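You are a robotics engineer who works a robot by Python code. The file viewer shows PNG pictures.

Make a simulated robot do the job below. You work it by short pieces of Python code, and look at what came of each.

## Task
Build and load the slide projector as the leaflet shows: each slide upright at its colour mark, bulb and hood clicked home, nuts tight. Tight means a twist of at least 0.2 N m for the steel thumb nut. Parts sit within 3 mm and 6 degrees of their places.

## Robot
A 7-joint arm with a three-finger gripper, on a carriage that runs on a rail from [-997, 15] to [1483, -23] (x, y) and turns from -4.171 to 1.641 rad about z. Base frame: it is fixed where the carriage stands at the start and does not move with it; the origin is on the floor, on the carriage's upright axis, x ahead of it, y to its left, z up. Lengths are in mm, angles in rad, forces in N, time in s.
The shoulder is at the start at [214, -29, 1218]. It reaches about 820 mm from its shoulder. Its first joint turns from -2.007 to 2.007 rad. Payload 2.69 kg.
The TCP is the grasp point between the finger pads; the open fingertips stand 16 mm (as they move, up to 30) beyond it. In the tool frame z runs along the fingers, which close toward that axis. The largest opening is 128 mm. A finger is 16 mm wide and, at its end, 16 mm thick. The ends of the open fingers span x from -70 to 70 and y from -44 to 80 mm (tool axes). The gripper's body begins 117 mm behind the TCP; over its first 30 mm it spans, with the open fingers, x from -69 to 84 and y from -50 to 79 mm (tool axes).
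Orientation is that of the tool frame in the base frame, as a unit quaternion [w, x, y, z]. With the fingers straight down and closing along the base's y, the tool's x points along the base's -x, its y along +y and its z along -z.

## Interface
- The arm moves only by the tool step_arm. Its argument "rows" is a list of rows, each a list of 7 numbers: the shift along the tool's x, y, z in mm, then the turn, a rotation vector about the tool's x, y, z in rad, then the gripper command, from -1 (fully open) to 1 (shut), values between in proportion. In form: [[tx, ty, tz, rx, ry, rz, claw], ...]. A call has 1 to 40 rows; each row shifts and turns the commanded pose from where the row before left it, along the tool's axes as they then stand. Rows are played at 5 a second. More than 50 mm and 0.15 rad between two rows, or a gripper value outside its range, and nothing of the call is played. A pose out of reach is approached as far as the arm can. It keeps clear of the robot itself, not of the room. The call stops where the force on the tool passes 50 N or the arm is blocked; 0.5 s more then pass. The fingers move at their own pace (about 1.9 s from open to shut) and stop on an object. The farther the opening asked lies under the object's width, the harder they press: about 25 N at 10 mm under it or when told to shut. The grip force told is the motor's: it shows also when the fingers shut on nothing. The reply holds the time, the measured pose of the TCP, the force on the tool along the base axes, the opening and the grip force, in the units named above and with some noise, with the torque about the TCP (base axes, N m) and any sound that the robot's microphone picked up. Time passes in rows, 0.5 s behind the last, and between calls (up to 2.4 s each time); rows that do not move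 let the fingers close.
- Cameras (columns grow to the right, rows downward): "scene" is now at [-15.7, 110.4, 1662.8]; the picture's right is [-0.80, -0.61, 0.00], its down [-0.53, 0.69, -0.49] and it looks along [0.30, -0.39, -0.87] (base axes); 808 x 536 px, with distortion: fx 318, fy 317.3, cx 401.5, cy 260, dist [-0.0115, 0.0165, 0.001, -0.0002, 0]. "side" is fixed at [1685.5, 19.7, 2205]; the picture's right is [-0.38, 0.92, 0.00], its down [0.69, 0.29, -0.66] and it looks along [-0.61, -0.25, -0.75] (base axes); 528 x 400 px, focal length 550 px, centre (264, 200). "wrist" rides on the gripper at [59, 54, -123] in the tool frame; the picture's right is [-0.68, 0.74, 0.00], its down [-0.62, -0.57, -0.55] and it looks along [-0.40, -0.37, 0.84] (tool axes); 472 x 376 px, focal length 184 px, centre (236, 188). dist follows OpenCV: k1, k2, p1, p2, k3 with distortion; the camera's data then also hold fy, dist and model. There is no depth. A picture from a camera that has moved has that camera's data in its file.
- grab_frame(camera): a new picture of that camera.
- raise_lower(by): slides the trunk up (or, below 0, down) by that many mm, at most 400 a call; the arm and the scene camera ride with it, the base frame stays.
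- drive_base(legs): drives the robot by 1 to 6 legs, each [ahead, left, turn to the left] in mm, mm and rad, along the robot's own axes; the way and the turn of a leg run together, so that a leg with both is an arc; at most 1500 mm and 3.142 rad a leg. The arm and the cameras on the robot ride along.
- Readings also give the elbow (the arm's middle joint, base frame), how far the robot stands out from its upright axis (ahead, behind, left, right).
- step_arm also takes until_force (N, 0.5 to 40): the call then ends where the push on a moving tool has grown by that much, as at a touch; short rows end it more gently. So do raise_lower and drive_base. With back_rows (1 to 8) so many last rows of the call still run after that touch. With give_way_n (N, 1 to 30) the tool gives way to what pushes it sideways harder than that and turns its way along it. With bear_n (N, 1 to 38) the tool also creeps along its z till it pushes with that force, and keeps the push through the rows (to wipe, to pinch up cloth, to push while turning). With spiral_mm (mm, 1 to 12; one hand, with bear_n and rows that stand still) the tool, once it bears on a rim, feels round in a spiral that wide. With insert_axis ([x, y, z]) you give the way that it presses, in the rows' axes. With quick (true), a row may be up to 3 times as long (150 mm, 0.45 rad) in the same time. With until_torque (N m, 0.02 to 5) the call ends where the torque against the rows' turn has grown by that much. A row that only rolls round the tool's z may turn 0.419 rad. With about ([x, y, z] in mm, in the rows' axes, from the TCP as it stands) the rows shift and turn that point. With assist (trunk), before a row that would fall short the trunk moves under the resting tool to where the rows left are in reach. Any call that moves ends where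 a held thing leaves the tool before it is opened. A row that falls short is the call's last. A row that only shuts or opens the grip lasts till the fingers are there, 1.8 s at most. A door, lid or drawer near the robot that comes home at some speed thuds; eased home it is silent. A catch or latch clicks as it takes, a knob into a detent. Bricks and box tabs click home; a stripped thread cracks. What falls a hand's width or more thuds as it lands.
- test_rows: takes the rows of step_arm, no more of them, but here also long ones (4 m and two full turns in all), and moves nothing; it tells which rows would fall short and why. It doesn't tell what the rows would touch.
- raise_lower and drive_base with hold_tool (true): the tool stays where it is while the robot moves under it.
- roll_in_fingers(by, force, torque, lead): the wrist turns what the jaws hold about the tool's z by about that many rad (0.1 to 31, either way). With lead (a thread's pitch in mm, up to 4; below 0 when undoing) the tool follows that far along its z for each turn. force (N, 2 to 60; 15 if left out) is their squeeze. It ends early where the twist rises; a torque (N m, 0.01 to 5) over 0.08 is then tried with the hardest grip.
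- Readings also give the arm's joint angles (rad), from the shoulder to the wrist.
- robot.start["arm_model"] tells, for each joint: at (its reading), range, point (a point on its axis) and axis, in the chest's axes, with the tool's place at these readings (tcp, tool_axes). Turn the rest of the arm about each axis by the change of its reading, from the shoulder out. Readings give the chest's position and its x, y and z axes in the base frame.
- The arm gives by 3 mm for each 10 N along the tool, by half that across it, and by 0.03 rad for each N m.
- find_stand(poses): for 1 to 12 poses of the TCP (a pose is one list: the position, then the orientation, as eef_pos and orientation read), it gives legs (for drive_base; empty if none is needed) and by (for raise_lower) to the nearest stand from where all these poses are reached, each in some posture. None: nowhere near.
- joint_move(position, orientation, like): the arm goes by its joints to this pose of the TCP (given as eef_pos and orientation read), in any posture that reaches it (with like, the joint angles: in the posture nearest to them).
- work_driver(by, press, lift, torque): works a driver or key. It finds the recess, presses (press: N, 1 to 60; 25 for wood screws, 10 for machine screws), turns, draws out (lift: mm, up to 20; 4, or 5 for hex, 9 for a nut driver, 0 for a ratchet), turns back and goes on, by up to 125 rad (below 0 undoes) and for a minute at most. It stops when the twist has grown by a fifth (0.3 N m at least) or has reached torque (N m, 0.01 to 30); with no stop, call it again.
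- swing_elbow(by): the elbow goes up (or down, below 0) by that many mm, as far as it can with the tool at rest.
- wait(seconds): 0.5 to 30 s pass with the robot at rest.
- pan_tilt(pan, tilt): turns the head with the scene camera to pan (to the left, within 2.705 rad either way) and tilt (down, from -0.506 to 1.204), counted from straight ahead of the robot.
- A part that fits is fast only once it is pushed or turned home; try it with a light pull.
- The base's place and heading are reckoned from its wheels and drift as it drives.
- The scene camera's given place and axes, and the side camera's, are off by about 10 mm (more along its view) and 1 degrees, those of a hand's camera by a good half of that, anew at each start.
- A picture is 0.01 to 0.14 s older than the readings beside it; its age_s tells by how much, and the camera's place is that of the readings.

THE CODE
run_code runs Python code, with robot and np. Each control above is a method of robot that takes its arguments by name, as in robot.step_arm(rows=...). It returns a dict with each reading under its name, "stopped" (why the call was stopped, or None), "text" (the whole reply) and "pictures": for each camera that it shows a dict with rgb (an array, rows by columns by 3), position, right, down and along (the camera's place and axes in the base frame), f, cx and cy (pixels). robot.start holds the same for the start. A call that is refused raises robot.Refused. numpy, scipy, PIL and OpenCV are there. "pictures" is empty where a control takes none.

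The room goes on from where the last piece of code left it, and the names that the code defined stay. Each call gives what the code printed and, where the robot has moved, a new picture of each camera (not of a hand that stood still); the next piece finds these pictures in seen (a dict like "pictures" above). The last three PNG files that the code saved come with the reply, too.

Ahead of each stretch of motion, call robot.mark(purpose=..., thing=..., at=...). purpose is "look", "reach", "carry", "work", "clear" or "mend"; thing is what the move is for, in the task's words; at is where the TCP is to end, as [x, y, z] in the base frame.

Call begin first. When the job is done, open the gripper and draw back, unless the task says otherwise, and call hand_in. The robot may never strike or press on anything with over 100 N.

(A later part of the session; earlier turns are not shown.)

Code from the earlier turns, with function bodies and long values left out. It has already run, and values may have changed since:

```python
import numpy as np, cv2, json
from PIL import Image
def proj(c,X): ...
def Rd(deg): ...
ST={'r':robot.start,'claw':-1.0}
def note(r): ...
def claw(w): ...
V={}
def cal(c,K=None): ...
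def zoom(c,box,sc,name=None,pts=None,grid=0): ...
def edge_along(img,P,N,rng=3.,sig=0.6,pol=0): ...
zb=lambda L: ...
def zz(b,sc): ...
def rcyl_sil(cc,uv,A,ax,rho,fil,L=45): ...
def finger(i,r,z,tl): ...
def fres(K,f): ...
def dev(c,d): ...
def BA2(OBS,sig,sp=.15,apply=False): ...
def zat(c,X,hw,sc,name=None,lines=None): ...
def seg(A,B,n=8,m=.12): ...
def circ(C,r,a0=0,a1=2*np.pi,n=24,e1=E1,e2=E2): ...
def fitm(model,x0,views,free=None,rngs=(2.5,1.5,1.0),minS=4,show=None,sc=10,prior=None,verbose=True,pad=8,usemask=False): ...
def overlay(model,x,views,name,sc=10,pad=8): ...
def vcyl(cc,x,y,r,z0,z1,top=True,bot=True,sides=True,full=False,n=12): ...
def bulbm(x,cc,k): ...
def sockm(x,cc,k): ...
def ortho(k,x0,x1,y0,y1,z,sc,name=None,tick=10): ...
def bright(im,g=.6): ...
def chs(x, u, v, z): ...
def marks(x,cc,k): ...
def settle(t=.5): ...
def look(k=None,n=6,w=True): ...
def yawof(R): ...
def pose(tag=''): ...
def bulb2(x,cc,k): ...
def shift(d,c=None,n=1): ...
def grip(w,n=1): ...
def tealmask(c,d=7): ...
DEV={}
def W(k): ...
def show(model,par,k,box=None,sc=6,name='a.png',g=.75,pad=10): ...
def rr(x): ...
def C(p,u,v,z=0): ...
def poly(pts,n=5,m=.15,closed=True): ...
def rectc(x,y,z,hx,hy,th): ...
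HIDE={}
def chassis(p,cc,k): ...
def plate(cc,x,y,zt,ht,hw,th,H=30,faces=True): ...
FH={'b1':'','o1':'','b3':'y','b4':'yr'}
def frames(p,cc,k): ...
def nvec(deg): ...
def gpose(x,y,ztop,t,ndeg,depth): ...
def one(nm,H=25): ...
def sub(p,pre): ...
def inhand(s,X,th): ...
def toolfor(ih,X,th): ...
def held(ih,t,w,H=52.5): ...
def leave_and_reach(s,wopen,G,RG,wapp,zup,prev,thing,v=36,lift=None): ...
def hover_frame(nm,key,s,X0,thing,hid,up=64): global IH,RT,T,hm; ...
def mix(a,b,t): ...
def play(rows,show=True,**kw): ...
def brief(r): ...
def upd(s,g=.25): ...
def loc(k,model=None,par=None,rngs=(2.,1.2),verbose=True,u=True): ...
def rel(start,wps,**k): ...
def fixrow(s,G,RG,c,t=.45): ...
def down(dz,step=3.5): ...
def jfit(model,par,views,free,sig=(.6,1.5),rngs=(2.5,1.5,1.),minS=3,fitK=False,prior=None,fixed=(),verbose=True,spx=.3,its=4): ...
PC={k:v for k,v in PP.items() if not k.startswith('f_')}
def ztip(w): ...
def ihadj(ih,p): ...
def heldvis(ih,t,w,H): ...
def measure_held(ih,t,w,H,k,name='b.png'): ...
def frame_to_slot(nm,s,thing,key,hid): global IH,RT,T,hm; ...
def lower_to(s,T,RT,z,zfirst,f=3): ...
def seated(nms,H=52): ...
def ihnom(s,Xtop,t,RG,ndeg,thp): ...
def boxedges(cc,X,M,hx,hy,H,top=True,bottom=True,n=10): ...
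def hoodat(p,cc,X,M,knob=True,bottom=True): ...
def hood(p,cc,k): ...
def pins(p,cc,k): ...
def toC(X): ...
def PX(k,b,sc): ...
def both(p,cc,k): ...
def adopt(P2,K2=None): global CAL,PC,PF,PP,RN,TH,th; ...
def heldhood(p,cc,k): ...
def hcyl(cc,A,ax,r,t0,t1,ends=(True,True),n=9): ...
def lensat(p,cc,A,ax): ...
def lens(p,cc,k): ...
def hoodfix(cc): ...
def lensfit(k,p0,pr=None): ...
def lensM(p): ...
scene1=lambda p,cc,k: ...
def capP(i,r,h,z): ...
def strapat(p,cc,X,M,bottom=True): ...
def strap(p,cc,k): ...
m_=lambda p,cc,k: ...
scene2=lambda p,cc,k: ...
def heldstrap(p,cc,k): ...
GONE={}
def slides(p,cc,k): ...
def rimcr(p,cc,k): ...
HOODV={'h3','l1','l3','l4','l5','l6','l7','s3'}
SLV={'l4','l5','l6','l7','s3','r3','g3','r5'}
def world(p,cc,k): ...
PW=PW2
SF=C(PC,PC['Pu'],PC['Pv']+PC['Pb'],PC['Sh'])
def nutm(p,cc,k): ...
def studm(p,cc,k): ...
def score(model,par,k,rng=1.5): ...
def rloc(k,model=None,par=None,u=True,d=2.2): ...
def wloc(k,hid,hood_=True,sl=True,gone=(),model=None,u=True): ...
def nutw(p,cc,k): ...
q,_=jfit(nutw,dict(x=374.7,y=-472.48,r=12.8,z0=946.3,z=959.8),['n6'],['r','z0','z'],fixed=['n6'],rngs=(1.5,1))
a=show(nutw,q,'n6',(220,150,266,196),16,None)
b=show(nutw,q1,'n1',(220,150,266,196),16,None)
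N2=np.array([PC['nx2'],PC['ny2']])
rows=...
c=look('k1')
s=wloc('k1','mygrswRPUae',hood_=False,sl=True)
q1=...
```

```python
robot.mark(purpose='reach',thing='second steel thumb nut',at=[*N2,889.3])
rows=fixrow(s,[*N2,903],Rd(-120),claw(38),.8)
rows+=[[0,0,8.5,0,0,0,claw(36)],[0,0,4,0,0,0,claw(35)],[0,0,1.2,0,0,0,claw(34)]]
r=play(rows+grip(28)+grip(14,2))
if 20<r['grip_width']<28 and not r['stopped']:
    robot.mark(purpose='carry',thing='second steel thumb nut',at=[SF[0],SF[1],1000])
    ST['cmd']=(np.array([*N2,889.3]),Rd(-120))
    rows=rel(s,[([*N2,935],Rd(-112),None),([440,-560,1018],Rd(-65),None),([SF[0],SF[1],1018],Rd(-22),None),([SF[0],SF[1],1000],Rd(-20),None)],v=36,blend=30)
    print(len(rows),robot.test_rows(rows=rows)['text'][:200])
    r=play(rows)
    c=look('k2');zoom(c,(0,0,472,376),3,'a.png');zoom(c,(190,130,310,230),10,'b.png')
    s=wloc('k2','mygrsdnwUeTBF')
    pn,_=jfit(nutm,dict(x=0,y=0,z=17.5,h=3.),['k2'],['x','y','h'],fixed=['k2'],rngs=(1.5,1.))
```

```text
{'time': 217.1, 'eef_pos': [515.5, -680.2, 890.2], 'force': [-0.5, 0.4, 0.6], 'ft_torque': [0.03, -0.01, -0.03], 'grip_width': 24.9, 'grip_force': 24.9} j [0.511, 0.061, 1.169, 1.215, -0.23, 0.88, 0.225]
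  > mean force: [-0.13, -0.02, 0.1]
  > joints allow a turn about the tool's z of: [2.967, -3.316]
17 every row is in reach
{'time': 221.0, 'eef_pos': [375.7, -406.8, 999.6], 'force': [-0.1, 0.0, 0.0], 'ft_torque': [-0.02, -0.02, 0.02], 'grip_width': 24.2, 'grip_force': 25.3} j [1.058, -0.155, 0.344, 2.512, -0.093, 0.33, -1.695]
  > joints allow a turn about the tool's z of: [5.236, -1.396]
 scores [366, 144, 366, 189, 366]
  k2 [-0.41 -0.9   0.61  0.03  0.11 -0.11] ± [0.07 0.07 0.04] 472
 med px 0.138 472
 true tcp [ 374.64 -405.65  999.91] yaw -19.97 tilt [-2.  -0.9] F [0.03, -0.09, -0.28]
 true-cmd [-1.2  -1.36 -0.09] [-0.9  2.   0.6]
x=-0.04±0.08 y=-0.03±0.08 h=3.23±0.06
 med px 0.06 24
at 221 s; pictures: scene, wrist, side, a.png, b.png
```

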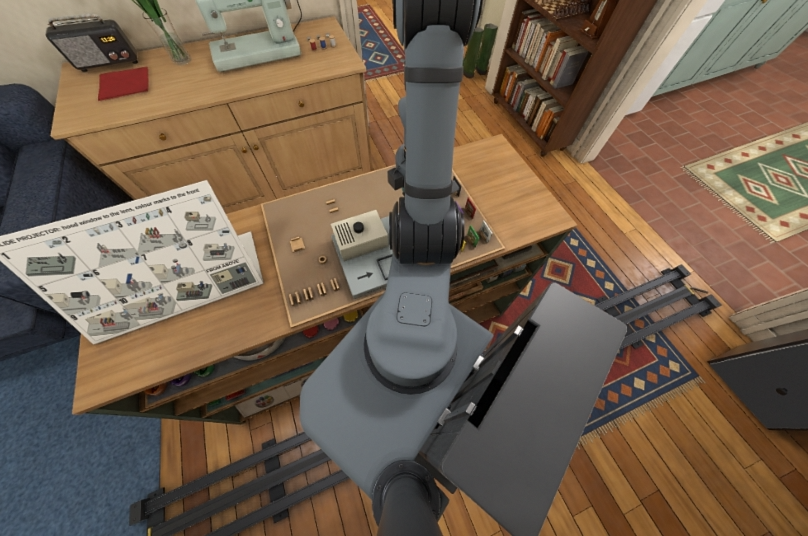

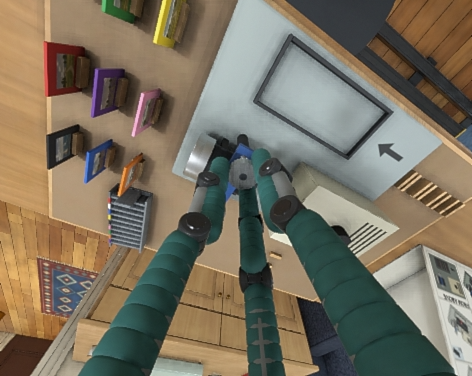

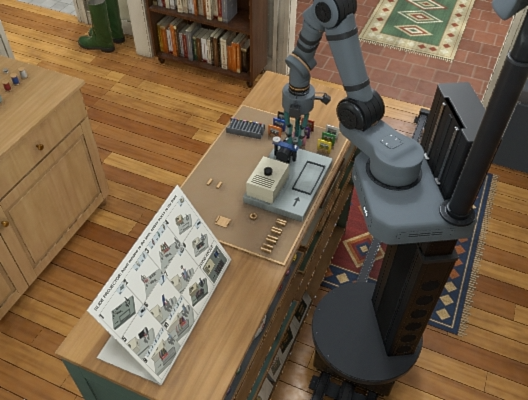

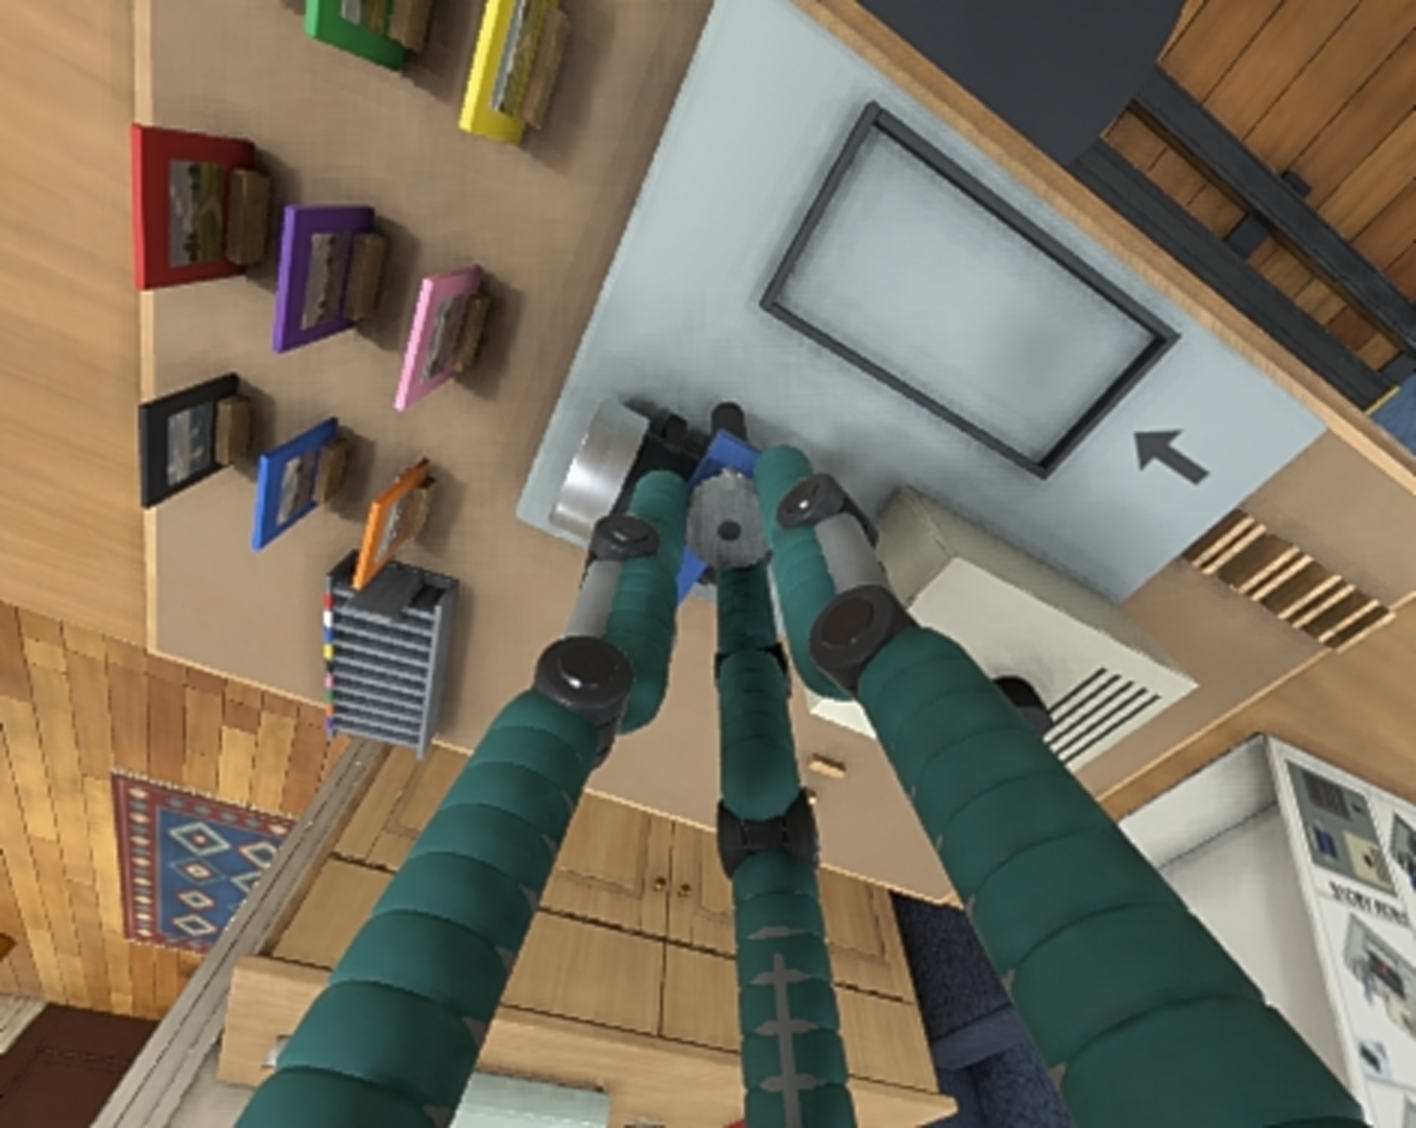

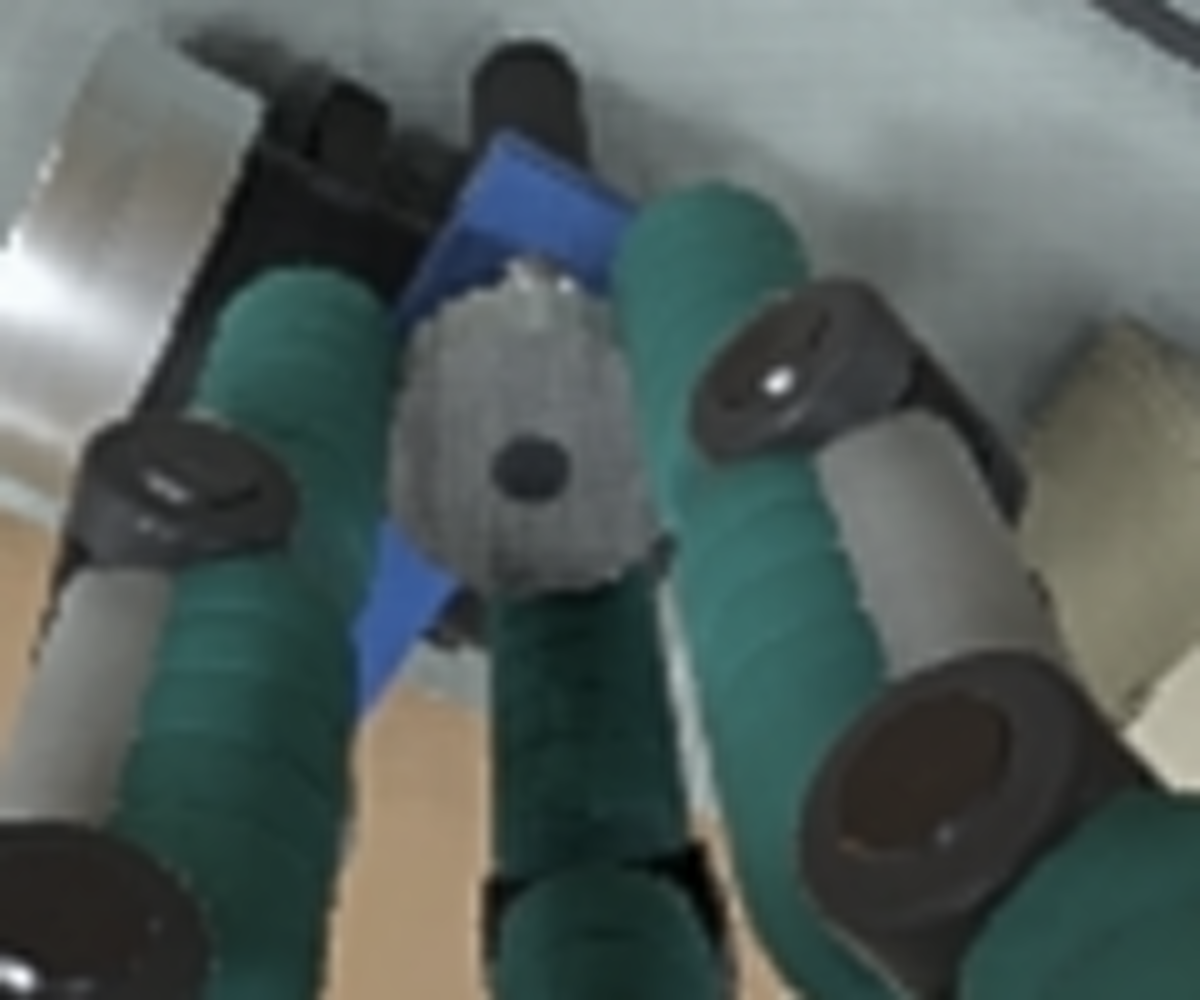

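```python
robot.mark(purpose='carry',thing='second steel thumb nut',at=[SF[0],SF[1],980])
rows=fixrow(s,[SF[0],SF[1],996],Rd(-20),ST['claw'],.85)
r=play(rows+down(12,2.4)+down(6.6,1.1),until_force=2.5)
c=look('k3');zoom(c,(190,130,310,230),10,'b.png')
s=wloc('k3','mygrsdnwUeTBF');print(ST['r']['mean force'],ST['r']['ft_torque'])
pn,_=jfit(nutm,dict(x=0,y=0,z=17.3,h=3.),['k3'],['x','y','h'],fixed=['k3'],rngs=(1.5,1.))
```

```text
{'time': 224.1, 'eef_pos': [375.3, -404.7, 979.8], 'force': [-0.9, 0.3, -0.7], 'ft_torque': [0.0, 0.0, 0.01], 'grip_width': 24.2, 'grip_force': 24.9} j [1.054, -0.15, 0.421, 2.532, -0.065, 0.216, -1.663]
  > joints allow a turn about the tool's z of: [5.236, -1.396]
  > stopped in row 11: the force on the tool changed by as much as was asked; the commanded pose now lies on the row's line, as far along as the tool got
 scores [362, 158, 201, 362, 186]
  k3 [-0.2   1.18 -0.55  0.69 -0.66 -0.11] ± [0.06 0.05 0.03] 475
 med px 0.134 475
 true tcp [ 375.78 -404.28  980.37] yaw -19.95 tilt [-1.3 -2. ] F [-0.64, 0.17, -1.15]
[-0.64, 0.17, -1.15] [-0.03, -0.02, -0.02]
x=0.32±0.08 y=0.25±0.08 h=3.39±0.06
 med px 0.052 24
at 225 s; pictures: scene, wrist, side, b.png
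```

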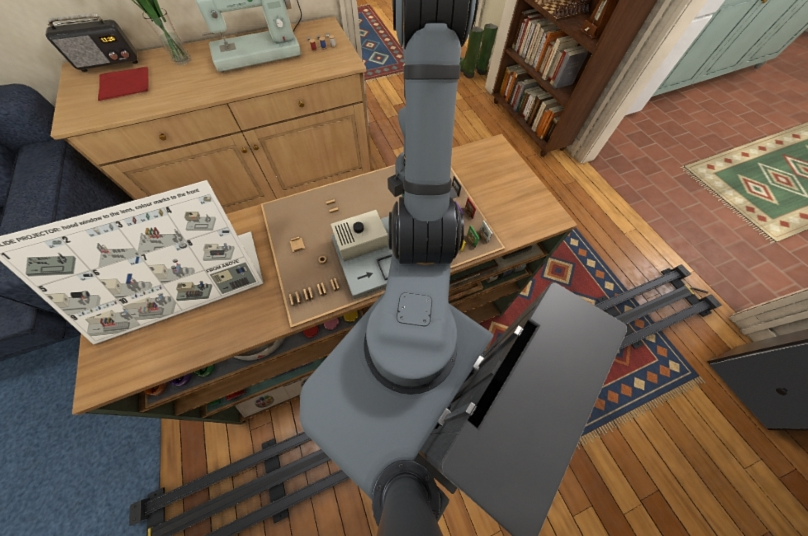

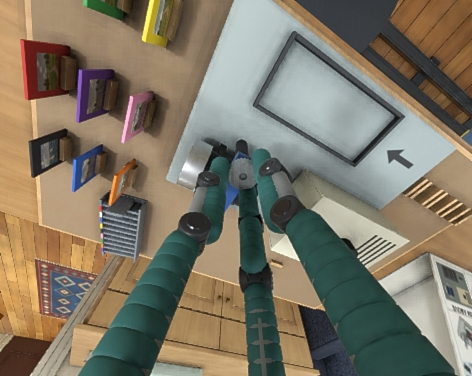

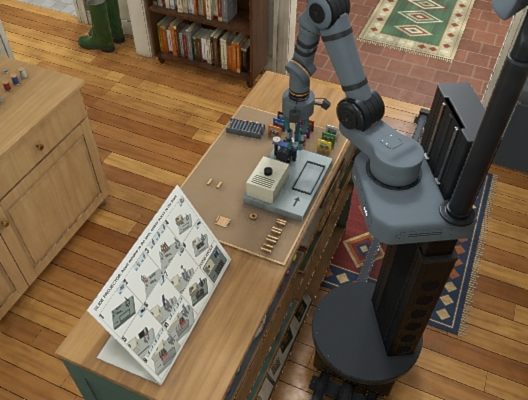

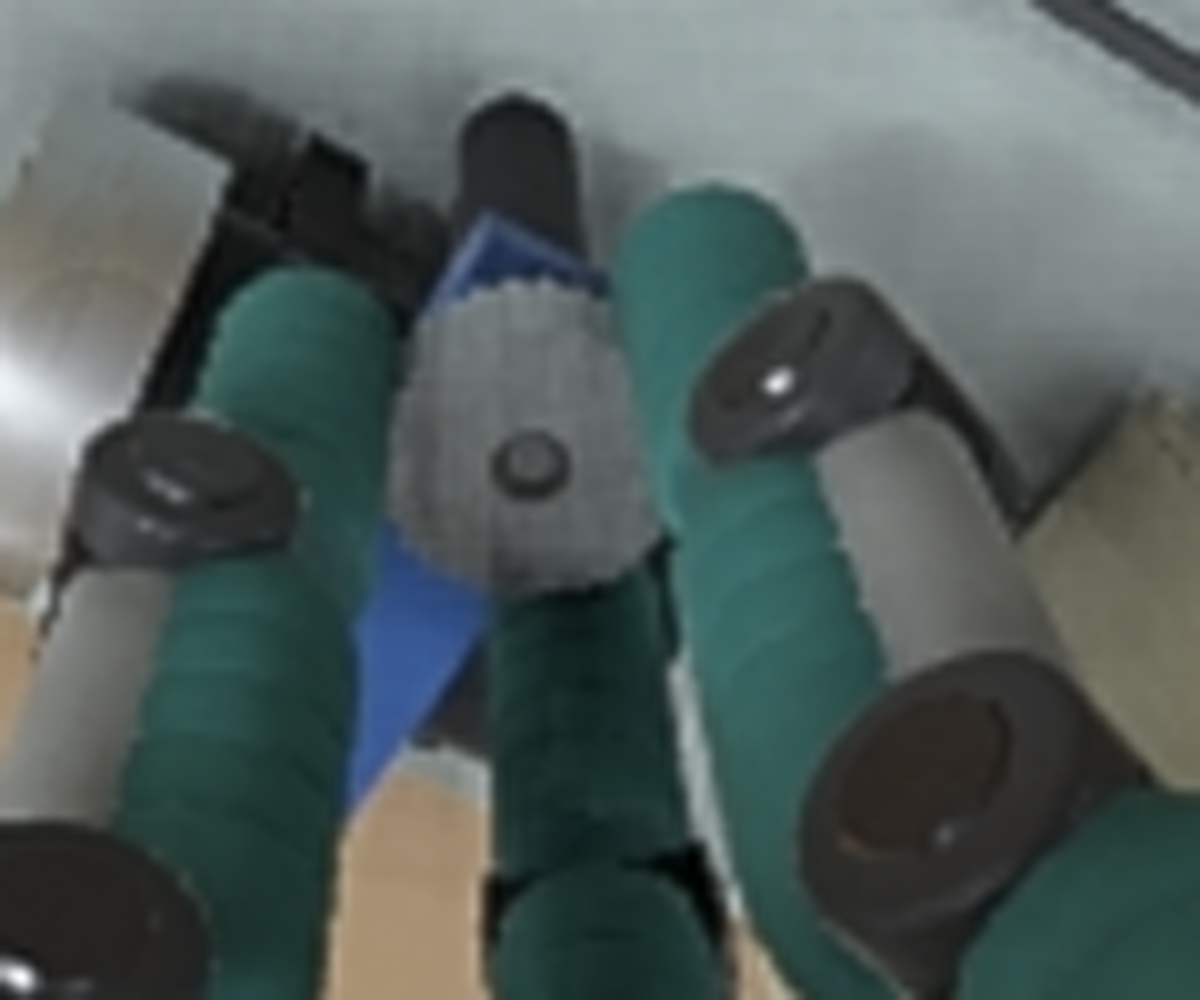

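```python
robot.mark(purpose='work',thing='second steel thumb nut',at=[SF[0],SF[1],977.8])
cl=ST['claw']
rows=[[0,0,0,0,0,a,cl] for a in [.2,.33]+[.41]*7+[.25]]
r=play(rows,bear_n=3,until_torque=.25)
if not r['stopped']:
    r=note(robot.roll_in_fingers(by=31,force=15,torque=0.32,lead=0.8));ST['cmd']=None
    brief(r);ST['claw']=claw(r['grip_width'])
c=look('k4');zoom(c,(190,130,310,230),10,'b.png');zoom(c,(0,0,472,376),3,'a.png')
s=wloc('k4','mygrsdnwUeTBFP');print(ST['r']['mean force'],ST['r']['ft_torque'])
```

```text
{'time': 227.2, 'eef_pos': [376.1, -405.6, 978.7], 'force': [-0.2, -2.4, 3.3], 'ft_torque': [0.04, -0.04, 0.02], 'grip_width': 24.2, 'grip_force': 24.7} j [0.466, 0.799, 0.469, 2.402, -0.072, 0.314, 1.581]
  > joints allow a turn about the tool's z of: [1.571, -5.061]
{'time': 288.6, 'eef_pos': [377.1, -405.0, 978.5], 'force': [0.2, -0.6, -0.1], 'ft_torque': [-0.03, 0.02, 0.02], 'grip_width': 37.1, 'grip_force': 0.1} j [0.253, 1.087, 0.525, 2.276, -0.093, 0.4, 1.182]
  > mean force: [-0.11, -0.08, 0.01]
  > fingers rolled: 15.184
  > strokes: 7
  > stopped: it turns too hard, or the strokes slip, at about 0.27 N m
 scores [244, 105, 244, 235, 131]
  k4 [-0.14  0.94 -0.12 -2.2   0.91  0.5 ] ± [0.07 0.05 0.04] 377
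 med px 0.169 377
 true tcp [ 375.6  -403.82  977.97] yaw 148.16 tilt [4.  0.3] F [-0.15, 0.37, 0.0]
[-0.15, 0.37, 0.0] [-0.01, 0.01, 0.0]
at 289 s; pictures: scene, wrist, side, b.png, a.png
```

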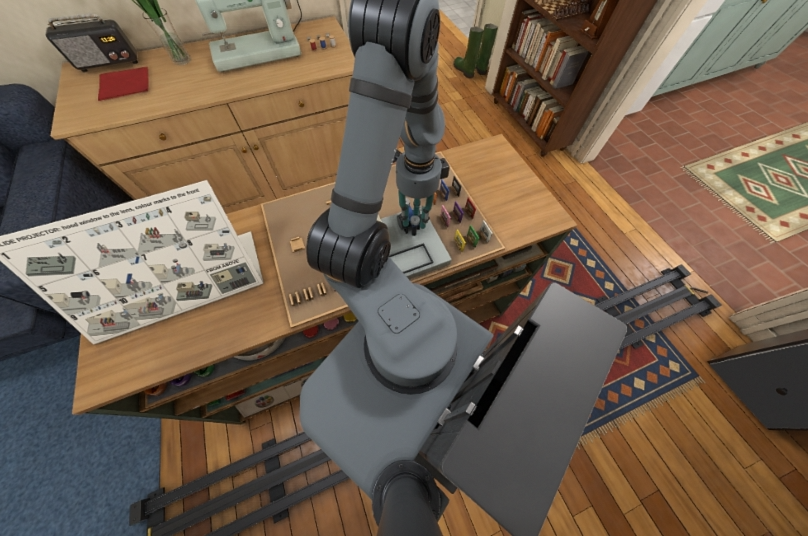

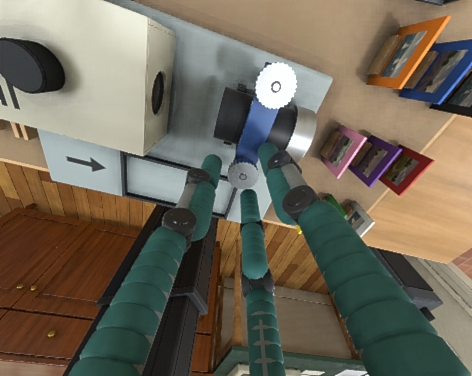

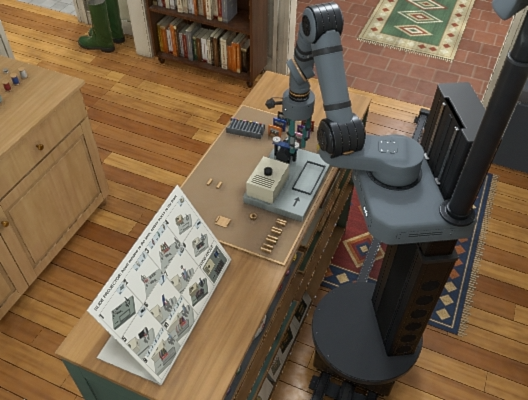

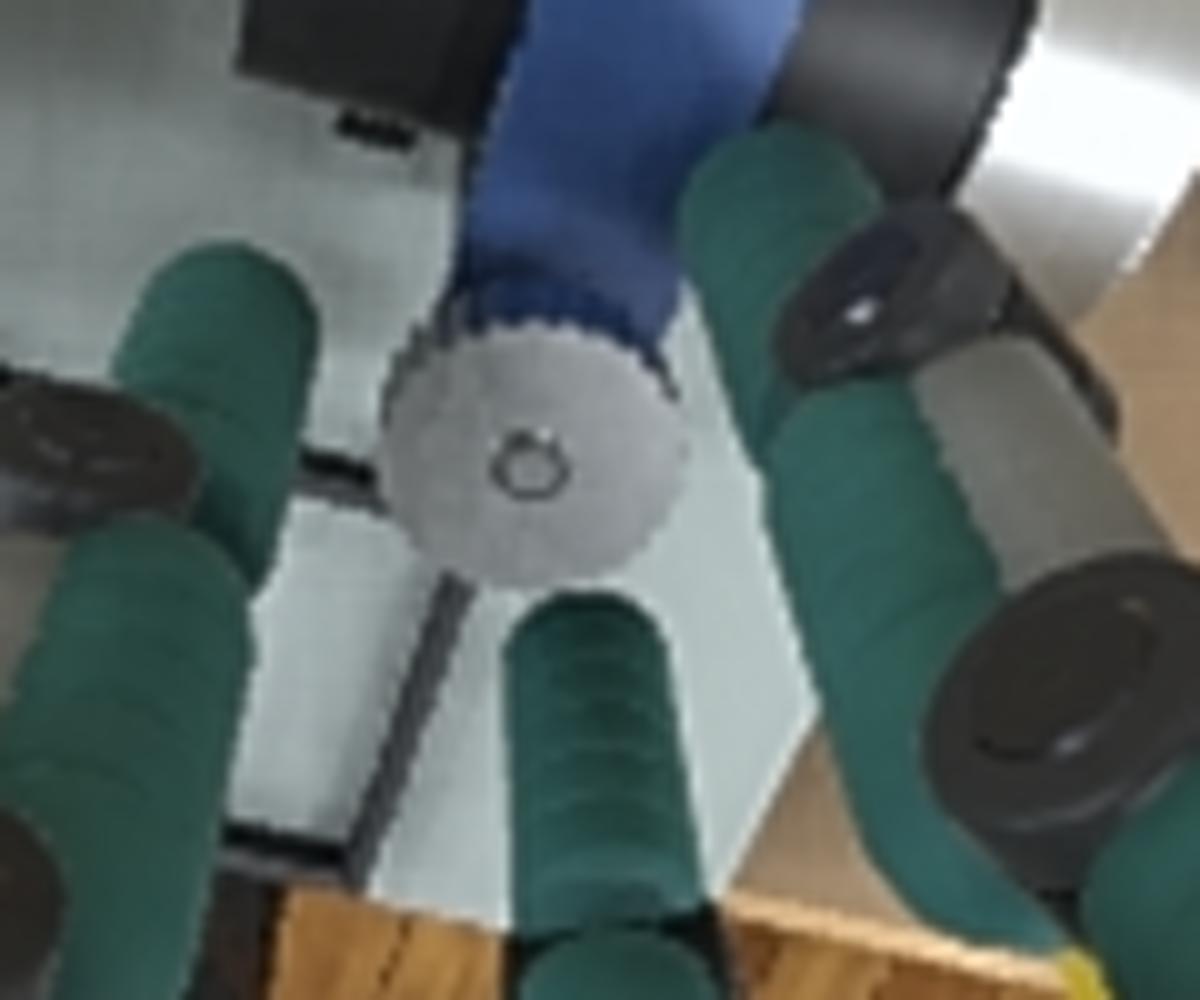

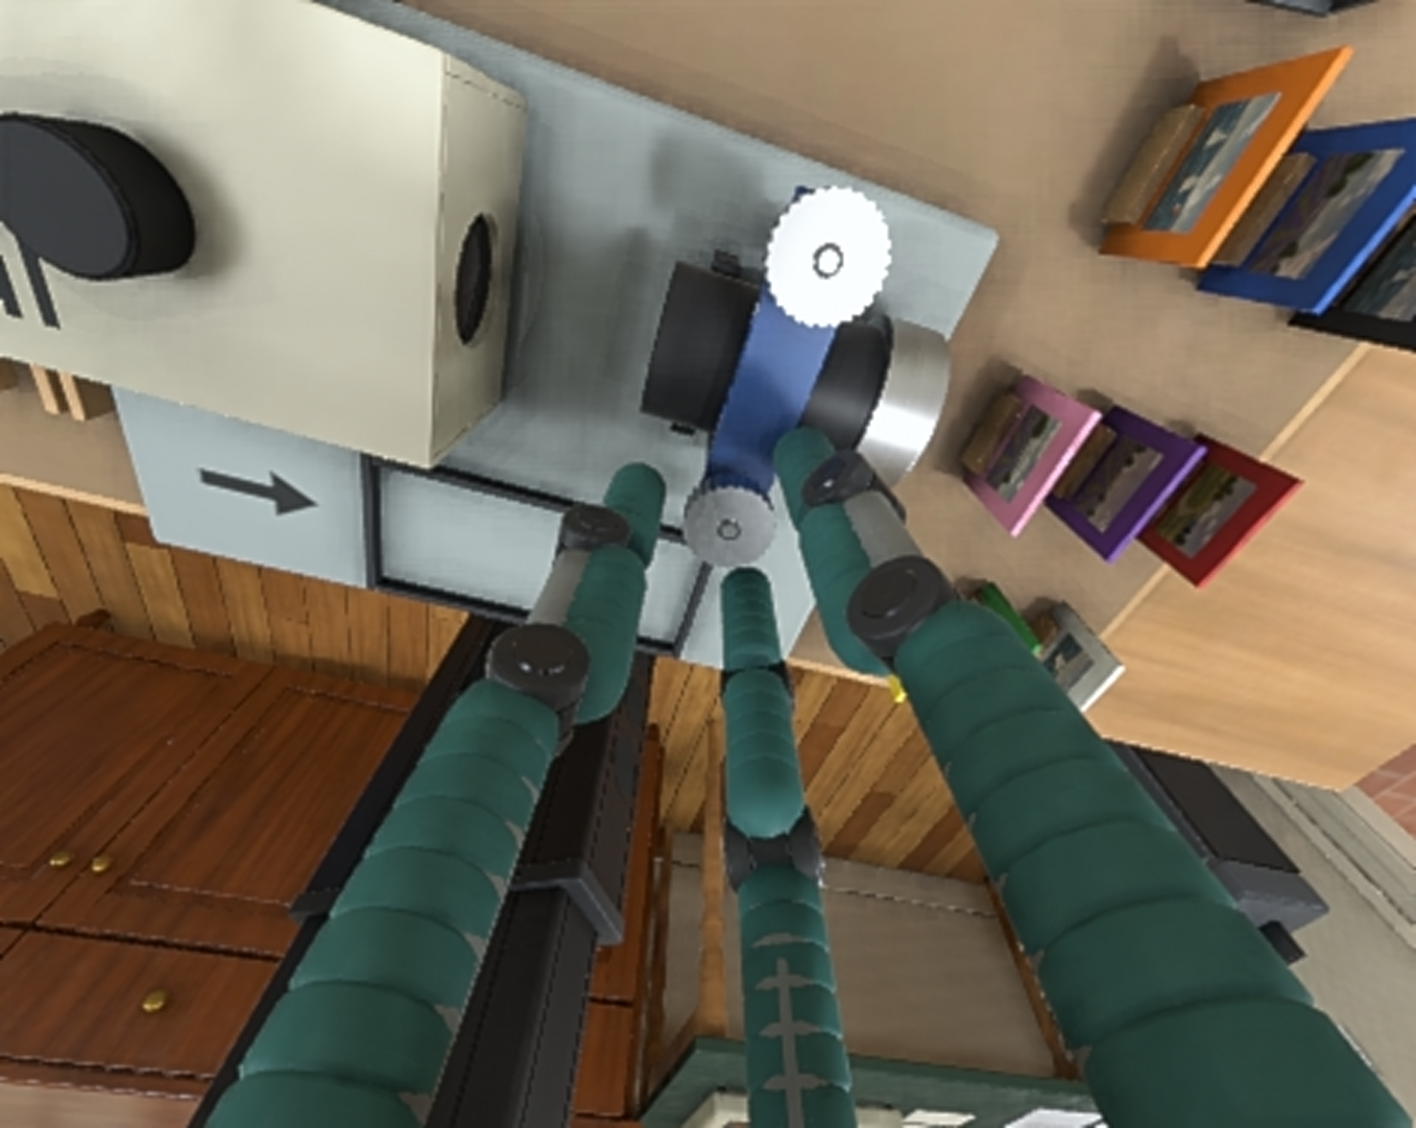

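```python
def crop(k,X,h,w=None,sc=6,g=.7):
    w=w or h;u,v=proj(cal(W(k)),X)[0];H_,W_=V[k]['rgb'].shape[:2]
    x0=int(np.clip(u-w,0,W_-2*w));y0=int(np.clip(v-h,0,H_-2*h));b=(x0,y0,x0+2*w,y0+2*h)
    return bright(zoom(V[k],b,sc),g),b
XT=np.array([268,-632,875.])
for k in V:
    try:
        c=cal(W(k));d=XT-c['position']
        if d@c['along']>20:
            u,v=proj(c,XT)[0]
            if 0<u<472 and 0<v<376: print(k,int(u),int(v),'dist',int(np.linalg.norm(d)),c['position'].round(0),k in DEV)
    except Exception as e: pass
im,b=crop('n6',XT,55,75,12);print(b);Image.fromarray(im).save('a.png')
im,b=crop('n2',XT,50,85,11);print(b);Image.fromarray(im).save('b.png')
im,b=crop('n5',XT,70,75,11);print(b);Image.fromarray(im).save('c.png')
```

```text
o1 89 217 dist 538 [ 603. -350. 1188.] True
y3 47 208 dist 416 [ 502. -369. 1097.] True
y4 30 220 dist 402 [ 503. -370. 1071.] True
g3 65 210 dist 406 [ 479. -370. 1102.] True
g4 56 217 dist 396 [ 479. -370. 1085.] True
g5 56 217 dist 396 [ 479. -370. 1085.] True
r3 77 213 dist 395 [ 458. -368. 1100.] True
r5 70 219 dist 384 [ 457. -370. 1084.] True
l1 432 332 dist 576 [ 792. -470. 1052.] True
l2 445 344 dist 571 [ 792. -467. 1034.] False
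l3 439 336 dist 573 [ 791. -469. 1045.] True
l4 169 226 dist 357 [ 315. -368. 1112.] True
l5 162 243 dist 336 [ 315. -366. 1076.] True
l6 160 248 dist 330 [ 314. -366. 1067.] True
l7 160 247 dist 330 [ 314. -366. 1067.] True
s1 104 12 dist 157 [ 309. -567. 1013.] True
s2 90 4 dist 149 [ 311. -567. 1003.] True
s3 145 223 dist 365 [ 357. -368. 1111.] True
s4 144 224 dist 362 [ 356. -368. 1108.] True
s5 140 233 dist 348 [ 355. -368. 1086.] True
n2 83 38 dist 291 [ 300. -475. 1119.] True
n3 69 36 dist 275 [ 299. -475. 1099.] True
n4 66 36 dist 272 [ 299. -474. 1095.] True
n5 420 60 dist 283 [ 418. -534. 1095.] True
n6 387 162 dist 310 [ 447. -500. 1092.] True
k1 163 293 dist 353 [ 587. -652. 1028.] True
k2 127 220 dist 383 [ 336. -341. 1115.] True
k3 120 228 dist 372 [ 337. -340. 1096.] True
(312, 107, 462, 217)
(0, 0, 170, 100)
(322, 0, 472, 140)
at 289 s; pictures: a.png, b.png, c.png
```

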